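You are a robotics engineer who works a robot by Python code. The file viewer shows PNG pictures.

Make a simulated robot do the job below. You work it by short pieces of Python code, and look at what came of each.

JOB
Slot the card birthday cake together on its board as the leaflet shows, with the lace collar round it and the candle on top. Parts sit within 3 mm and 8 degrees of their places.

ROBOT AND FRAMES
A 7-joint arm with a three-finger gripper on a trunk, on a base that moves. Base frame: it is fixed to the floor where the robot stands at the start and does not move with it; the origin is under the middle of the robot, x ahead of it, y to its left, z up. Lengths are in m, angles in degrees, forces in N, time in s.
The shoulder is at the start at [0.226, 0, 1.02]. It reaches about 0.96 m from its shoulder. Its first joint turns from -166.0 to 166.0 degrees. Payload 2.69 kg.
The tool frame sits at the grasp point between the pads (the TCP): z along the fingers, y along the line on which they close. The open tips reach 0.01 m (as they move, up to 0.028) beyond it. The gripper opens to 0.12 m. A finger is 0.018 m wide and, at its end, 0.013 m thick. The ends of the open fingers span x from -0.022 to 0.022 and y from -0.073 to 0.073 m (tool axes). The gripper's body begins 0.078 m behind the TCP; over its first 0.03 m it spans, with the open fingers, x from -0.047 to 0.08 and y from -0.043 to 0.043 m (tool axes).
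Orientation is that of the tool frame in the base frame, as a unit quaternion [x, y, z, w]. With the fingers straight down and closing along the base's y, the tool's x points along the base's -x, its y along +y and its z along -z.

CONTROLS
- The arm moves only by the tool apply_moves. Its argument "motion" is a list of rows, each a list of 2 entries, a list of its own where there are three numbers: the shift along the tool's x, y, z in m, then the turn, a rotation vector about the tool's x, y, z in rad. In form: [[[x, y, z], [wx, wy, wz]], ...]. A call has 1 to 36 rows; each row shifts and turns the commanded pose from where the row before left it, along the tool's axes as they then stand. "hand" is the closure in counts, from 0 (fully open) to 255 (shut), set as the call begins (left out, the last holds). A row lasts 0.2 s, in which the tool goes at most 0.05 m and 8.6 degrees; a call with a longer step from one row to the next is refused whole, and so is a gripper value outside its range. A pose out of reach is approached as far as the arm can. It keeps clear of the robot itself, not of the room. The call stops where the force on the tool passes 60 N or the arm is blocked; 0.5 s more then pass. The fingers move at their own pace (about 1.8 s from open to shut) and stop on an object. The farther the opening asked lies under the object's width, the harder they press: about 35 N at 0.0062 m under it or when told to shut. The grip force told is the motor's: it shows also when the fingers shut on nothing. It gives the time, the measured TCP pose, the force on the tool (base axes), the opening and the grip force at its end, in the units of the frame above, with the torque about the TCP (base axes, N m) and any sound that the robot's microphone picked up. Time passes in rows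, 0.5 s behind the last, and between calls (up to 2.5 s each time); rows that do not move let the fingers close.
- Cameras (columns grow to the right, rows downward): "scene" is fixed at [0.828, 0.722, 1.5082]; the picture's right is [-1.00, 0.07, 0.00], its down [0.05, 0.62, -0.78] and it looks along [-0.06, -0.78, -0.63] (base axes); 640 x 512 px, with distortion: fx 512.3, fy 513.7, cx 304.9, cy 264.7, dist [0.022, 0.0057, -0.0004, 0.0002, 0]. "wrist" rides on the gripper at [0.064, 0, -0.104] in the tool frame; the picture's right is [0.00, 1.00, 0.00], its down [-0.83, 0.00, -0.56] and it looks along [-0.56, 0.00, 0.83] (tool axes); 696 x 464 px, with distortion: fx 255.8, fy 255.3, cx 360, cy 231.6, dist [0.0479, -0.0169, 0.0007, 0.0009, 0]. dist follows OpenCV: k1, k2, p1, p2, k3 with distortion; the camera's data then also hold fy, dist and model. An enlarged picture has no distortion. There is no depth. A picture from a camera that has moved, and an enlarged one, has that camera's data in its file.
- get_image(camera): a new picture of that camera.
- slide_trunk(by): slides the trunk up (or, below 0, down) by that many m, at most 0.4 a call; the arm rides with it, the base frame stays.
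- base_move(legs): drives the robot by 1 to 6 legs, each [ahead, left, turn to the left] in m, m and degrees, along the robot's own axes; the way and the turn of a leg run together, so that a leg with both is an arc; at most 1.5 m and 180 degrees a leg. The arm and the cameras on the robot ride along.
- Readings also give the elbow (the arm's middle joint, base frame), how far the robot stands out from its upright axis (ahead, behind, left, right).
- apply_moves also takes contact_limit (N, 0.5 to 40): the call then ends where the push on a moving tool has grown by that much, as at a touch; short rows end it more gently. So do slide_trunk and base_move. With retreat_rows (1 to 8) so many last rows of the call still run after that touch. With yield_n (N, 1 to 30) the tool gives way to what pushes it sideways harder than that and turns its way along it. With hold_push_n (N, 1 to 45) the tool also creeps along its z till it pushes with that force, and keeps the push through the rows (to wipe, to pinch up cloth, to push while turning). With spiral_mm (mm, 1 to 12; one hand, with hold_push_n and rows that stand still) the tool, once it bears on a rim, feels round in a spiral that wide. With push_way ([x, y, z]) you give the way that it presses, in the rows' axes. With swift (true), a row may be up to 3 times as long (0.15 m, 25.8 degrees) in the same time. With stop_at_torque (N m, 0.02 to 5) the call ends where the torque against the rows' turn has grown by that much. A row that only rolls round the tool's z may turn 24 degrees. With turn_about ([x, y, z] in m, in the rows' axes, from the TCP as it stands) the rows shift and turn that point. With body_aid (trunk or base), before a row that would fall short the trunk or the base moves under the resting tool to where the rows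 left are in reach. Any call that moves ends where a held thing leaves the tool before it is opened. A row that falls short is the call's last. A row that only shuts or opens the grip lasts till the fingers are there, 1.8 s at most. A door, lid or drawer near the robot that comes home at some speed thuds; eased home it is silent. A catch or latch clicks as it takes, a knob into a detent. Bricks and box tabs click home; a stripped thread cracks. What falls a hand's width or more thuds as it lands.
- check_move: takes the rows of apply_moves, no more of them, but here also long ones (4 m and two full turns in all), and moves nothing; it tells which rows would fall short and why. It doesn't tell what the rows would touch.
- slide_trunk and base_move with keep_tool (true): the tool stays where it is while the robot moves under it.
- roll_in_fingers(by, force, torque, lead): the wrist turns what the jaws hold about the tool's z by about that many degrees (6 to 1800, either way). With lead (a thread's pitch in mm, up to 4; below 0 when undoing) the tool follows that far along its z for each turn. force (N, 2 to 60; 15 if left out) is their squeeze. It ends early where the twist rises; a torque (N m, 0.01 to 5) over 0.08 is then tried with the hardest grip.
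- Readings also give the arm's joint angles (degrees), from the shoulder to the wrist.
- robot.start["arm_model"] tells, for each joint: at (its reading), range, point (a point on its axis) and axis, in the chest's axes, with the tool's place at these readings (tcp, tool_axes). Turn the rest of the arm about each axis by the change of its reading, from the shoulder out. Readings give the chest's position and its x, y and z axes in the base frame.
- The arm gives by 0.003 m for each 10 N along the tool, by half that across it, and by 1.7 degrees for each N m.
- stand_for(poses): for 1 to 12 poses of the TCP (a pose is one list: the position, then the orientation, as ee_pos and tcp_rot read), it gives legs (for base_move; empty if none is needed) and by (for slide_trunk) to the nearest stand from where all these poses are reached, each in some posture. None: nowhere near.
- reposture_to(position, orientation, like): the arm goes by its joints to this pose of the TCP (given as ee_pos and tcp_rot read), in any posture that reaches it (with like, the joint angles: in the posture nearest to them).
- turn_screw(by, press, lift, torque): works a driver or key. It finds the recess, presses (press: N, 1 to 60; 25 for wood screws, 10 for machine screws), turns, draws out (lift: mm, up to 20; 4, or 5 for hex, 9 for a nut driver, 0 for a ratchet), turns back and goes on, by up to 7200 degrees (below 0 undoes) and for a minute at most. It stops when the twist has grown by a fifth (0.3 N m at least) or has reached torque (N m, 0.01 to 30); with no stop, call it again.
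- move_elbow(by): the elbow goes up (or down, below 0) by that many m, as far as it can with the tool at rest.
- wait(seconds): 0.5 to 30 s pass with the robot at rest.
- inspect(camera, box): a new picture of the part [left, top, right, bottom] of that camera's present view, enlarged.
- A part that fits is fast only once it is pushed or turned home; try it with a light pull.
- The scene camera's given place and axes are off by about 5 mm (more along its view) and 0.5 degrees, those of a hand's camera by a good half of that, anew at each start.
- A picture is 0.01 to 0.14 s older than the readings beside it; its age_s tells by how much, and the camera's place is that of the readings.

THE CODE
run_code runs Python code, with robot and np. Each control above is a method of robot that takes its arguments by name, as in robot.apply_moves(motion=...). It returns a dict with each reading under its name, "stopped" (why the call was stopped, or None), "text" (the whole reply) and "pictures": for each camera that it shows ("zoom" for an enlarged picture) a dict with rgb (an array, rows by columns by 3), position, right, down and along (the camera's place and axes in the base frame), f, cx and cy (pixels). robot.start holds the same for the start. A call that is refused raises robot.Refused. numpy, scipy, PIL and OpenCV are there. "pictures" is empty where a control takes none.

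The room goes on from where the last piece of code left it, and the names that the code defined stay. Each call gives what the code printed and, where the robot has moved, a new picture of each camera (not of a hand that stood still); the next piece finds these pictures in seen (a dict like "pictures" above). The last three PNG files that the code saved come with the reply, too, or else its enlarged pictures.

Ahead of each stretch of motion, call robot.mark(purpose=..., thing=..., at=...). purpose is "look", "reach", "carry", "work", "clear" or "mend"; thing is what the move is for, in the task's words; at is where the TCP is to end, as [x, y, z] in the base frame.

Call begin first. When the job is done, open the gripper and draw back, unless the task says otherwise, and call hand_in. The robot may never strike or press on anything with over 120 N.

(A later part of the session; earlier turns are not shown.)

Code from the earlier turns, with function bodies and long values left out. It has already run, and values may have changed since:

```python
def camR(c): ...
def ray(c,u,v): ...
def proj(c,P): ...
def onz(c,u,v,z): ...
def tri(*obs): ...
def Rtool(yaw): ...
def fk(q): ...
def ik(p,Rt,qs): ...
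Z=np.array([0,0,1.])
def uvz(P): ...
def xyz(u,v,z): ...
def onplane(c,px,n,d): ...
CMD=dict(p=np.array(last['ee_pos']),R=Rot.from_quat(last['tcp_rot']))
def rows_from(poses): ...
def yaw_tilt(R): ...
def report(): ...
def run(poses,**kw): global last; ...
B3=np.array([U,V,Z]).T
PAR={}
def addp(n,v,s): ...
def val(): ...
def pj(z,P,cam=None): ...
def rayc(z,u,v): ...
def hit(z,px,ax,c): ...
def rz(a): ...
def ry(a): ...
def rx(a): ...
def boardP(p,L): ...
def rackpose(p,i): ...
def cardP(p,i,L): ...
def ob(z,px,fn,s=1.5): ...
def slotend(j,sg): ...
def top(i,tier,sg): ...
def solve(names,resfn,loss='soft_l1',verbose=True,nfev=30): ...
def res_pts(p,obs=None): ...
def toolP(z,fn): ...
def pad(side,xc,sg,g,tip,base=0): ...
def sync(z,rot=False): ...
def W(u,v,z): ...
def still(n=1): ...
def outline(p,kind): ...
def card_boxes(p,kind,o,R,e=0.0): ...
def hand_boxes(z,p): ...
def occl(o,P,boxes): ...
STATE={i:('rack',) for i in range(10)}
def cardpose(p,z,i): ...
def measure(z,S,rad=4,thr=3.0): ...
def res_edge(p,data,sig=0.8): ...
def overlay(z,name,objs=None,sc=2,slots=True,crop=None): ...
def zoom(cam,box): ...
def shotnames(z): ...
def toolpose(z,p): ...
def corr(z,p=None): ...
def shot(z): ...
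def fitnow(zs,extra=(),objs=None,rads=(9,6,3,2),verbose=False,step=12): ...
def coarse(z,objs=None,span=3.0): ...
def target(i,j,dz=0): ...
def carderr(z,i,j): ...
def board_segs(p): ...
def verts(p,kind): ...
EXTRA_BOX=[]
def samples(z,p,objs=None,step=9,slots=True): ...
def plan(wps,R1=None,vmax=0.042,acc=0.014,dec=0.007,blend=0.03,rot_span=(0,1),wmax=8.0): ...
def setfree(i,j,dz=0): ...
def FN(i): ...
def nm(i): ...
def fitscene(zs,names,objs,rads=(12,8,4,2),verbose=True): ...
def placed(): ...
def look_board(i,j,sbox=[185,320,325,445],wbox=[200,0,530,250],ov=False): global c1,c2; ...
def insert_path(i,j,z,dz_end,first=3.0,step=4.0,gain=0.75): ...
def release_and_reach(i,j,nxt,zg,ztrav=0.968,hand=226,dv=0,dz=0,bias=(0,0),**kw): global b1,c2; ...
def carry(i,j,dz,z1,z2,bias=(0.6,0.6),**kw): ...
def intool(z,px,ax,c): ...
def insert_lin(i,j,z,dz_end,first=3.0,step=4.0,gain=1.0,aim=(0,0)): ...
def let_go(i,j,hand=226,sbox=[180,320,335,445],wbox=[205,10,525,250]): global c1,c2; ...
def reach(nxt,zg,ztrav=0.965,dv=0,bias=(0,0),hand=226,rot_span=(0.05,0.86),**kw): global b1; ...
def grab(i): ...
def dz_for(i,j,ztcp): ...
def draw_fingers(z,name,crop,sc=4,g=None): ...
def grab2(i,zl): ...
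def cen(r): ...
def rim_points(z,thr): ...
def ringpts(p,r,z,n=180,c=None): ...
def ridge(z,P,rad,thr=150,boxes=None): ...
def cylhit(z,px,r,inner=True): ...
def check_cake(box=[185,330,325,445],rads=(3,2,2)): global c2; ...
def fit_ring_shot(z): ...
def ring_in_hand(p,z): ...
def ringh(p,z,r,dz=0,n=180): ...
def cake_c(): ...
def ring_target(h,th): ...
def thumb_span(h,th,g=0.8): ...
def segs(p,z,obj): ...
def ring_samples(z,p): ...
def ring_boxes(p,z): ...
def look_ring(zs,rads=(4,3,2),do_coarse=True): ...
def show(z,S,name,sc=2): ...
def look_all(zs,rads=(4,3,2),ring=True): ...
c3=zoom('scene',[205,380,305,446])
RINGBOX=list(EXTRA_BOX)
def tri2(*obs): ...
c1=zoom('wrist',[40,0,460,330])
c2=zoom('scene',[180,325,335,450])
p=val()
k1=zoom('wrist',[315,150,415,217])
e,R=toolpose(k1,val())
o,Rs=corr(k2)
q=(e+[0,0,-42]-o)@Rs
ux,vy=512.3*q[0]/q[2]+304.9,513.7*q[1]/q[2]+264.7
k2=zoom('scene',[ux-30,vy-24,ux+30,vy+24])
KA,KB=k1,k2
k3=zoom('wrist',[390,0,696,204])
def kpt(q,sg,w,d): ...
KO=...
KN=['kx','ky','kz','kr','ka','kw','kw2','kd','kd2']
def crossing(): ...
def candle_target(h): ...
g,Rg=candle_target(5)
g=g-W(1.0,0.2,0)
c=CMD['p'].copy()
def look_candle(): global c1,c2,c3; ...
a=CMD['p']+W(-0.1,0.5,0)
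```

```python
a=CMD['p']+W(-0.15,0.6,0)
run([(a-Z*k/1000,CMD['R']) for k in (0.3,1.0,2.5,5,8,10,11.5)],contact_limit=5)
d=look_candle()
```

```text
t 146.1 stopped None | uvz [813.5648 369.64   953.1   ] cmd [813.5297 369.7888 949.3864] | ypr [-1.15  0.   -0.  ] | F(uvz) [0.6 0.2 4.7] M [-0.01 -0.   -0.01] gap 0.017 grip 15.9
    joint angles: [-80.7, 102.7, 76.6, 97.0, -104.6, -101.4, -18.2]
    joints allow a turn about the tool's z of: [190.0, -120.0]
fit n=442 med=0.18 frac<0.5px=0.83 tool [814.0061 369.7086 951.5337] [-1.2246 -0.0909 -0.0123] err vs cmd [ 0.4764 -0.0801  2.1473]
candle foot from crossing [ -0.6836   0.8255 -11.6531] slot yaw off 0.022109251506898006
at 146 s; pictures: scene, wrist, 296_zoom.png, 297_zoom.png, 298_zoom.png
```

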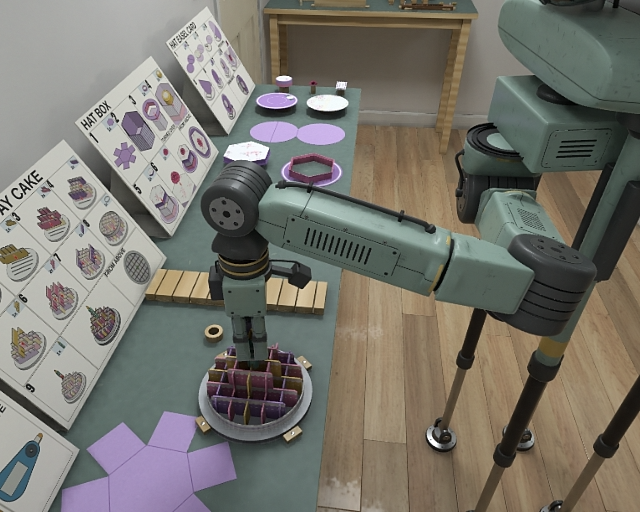

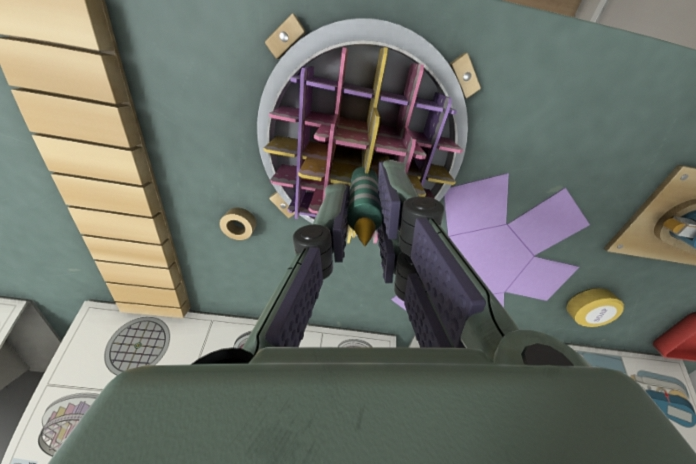

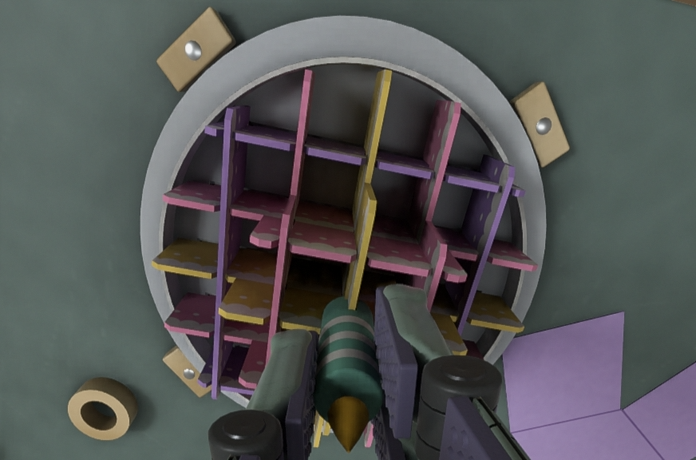

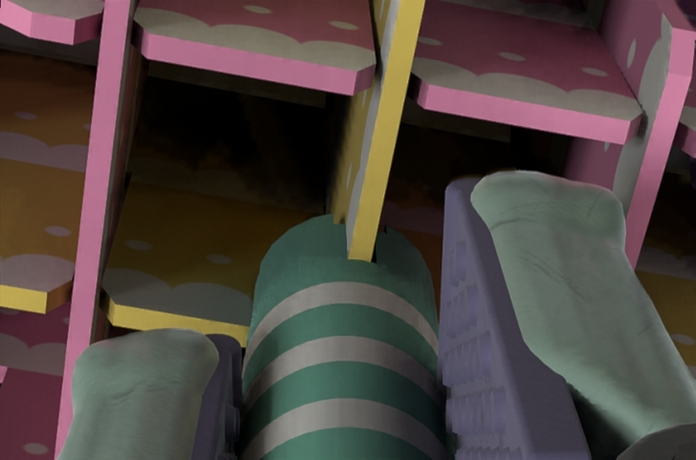

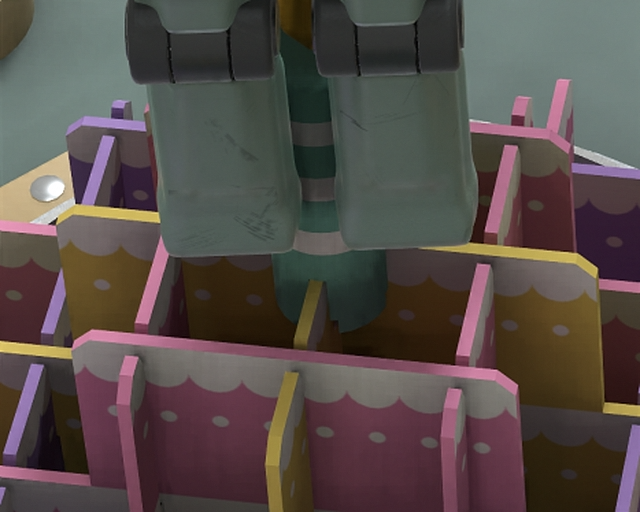

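```python
c=CMD['p'].copy();g=W(715,360,1035)
robot.mark(purpose='clear',thing='candle',at=list(g))
run(still(1),hand=160)
ps=plan([[c[0],c[1],1.035],g],blend=0.028,acc=0.01,dec=0.01)
t=robot.check_move(motion=rows_from(ps))['text'];print(len(ps),t);assert 'every row is in reach' in t
run(ps,hand=0)
EXTRA_BOX[:]=RINGBOX+[(np.r_[crossing()[0][:2],894],np.eye(3),np.array([-10,-10,0]),np.array([10,10,79]))]
check_cake(box=[180,322,330,445])
f1=zoom('wrist',[255,110,465,250]);f2=zoom('scene',[215,325,295,389])
cc=crossing()[0];print('crossing from board middle',cc-[val()['bu'],val()['bv'],val()['bz']]);print('flame tip if upright',pj(f2,cc+[0,0,77-12]),pj(f1,cc+[0,0,65]))
```

```text
t 147.5 stopped None | uvz [813.5648 369.64   953.1   ] cmd [813.5297 369.7888 949.3864] | ypr [-1.15  0.12 -0.11] | F(uvz) [ 0.1  0.4 -0.1] M [ 0.02 -0.01 -0.04] gap 0.0454 grip 0.1
    mean force: [-0.03, -0.1, -0.18]
    joint angles: [-80.7, 102.7, 76.5, 97.0, -104.7, -101.5, -18.2]
    joints allow a turn about the tool's z of: [190.0, -120.0]
9 every row is in reach
t 149.7 stopped None | uvz [ 715.5534  358.9419 1037.1   ] cmd [ 715.  360. 1035.] | ypr [-1.26 -0.11 -0.23] | F(uvz) [-0.4  0.5 -0.8] M [-0.02 -0.01  0.02] gap 0.1201 grip 0.0
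    joint angles: [-95.8, 109.8, 66.0, 104.9, -116.5, -106.3, -16.2]
    joints allow a turn about the tool's z of: [190.0, -10.0]
fit n=575 med=0.06 frac<0.5px=0.97
board [815.36, 369.68, -0.14]
0 vB [-47.96, -0.37, 0.01, 0.1, -0.37, -0.02]
1 vA [-48.04, 0.07, -0.03, 0.16, -0.7, -0.01]
2 vA [47.96, -0.03, 0.01, 0.18, -0.98, 0.0]
3 vB [47.95, 0.01, -0.01, -0.0, -0.34, 0.13]
4 pA [-24.13, 0.17, -0.04, 0.09, -1.24, -0.13]
5 yB [-0.11, -0.47, -0.0, 0.04, -0.35, 0.13]
6 pB [-24.22, -0.55, -0.01, -0.03, -0.01, 0.02]
7 yA [-0.17, 0.25, -0.1, 0.02, -0.82, -0.08]
8 pB [24.54, -0.45, 0.02, -0.06, -0.77, -0.05]
9 pA [23.9, 0.16, -0.06, 0.03, -0.58, -0.11]
crossing from board middle [-1.1975  0.5539 75.1061]
flame tip if upright [[282.1211  26.726 ]] [[333.9805 547.2594]]
at 150 s; pictures: scene, wrist, 303_zoom.png, 304_zoom.png, 305_zoom.png
```

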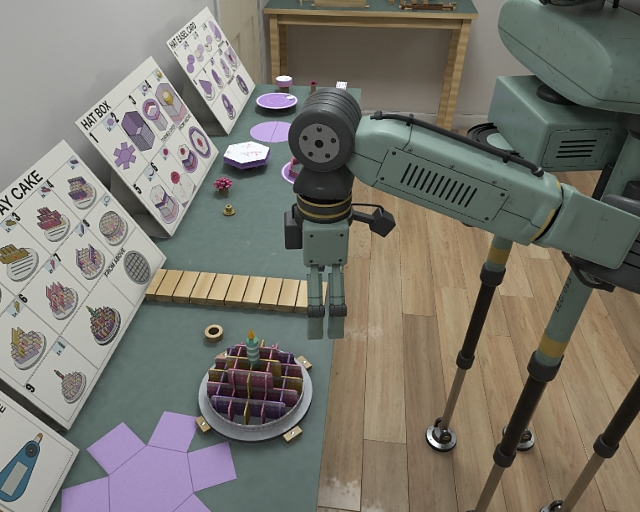

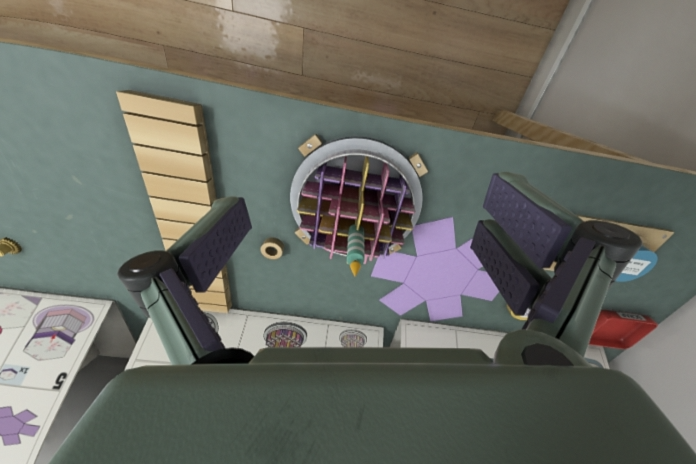

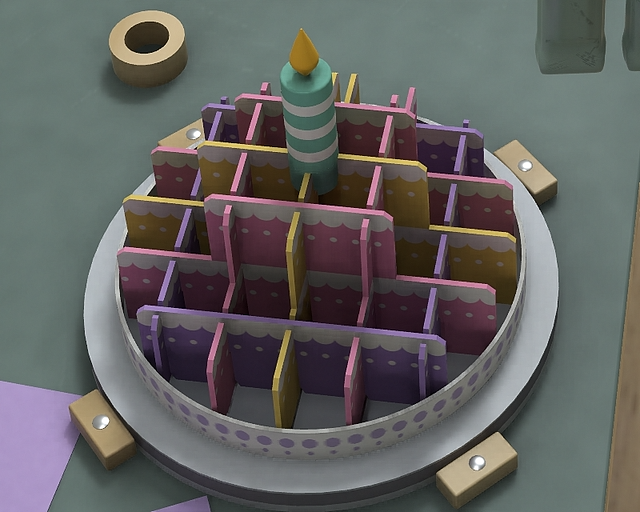

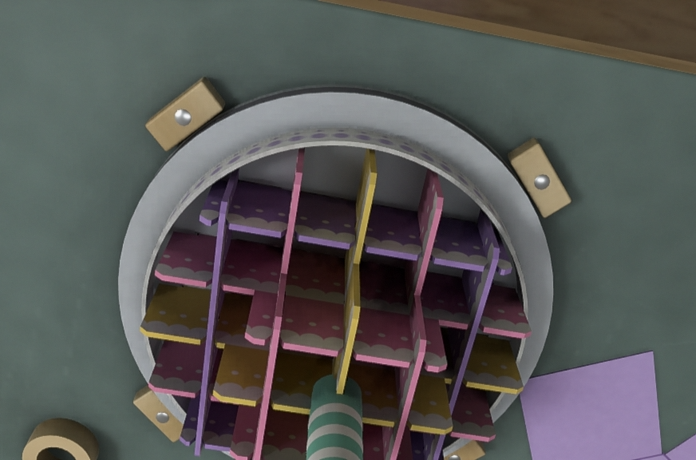

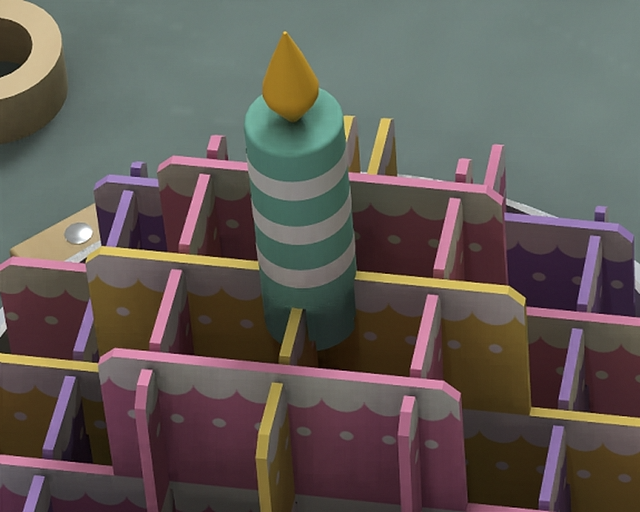

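```python
f3=zoom('wrist',[310,220,400,280]);coarse(f1);PAR[shot(f1)+'_tz'][2]=1.5;fitnow([f1],rads=(4,3,2))
im=f3['rgb'].astype(float);m=(im[:,:,0]>im[:,:,2]+35)&(im[:,:,0]>im[:,:,1]+8);m[:350]=False;m[:,:280]=False;m[:,420:]=False
ys,xs=np.where(m);px=(xs[ys>=ys.max()-1].mean(),ys.max()+0.5)
tp,er=tri2((f3,px),(f2,(285.5,32)));p=val();print(px,'flame tip from board middle',tp-[p['bu'],p['bv'],p['bz']],er)
addp('qu',p['bu'],3);addp('qv',p['bv'],3);addp('qz',p['bz']+16,3);addp('qrx',0,2);addp('qry',0,2)
def ring_in_hand(p,z): return np.array([p['qu'],p['qv'],p['qz']]),rx(180+p['qrx'])@ry(p['qry'])
for rad in (3,2,2):
    data=[(z,measure(z,{'ring':ring_samples(z,val())},rad)) for z in (f1,c2)]
    solve(['qu','qv','qz','qrx','qry'],lambda p:res_edge(p,data),loss='cauchy',verbose=False)
p=val();print('collar',p['qu']-p['bu'],p['qv']-p['bv'],p['qz']-16-p['bz'],p['qrx'],p['qry'],np.median(np.abs(res_edge(p,data,1))))
print('cup',hit(c2,(148,38),2,833.4))
```

```text
fit n=507 med=0.17 frac<0.5px=0.88 tool [ 715.1059  359.6275 1036.5213] [-1.1604 -0.1673 -0.1722] err vs cmd [ 0.1059 -0.3725  1.5213]
(np.float64(347.72727272727275), np.float64(432.5)) flame tip from board middle [ -1.7271   0.9364 139.4293] [0.18, 0.18]
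collar -0.4008397850329857 -0.35448903890380734 -0.04569692767336164 0.06961804633296616 -0.07796141869057827 0.15659463355502243
cup [913.9615 254.6793 833.4   ]
at 150 s; pictures: 307_zoom.png
```

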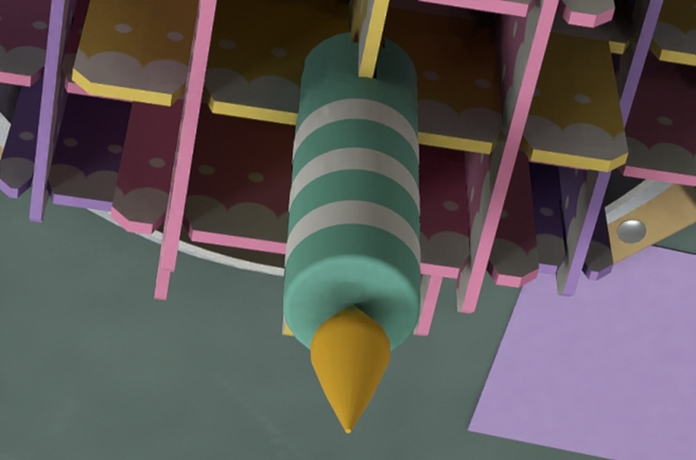

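Request:
hand_in()

```text
Handed in.
```

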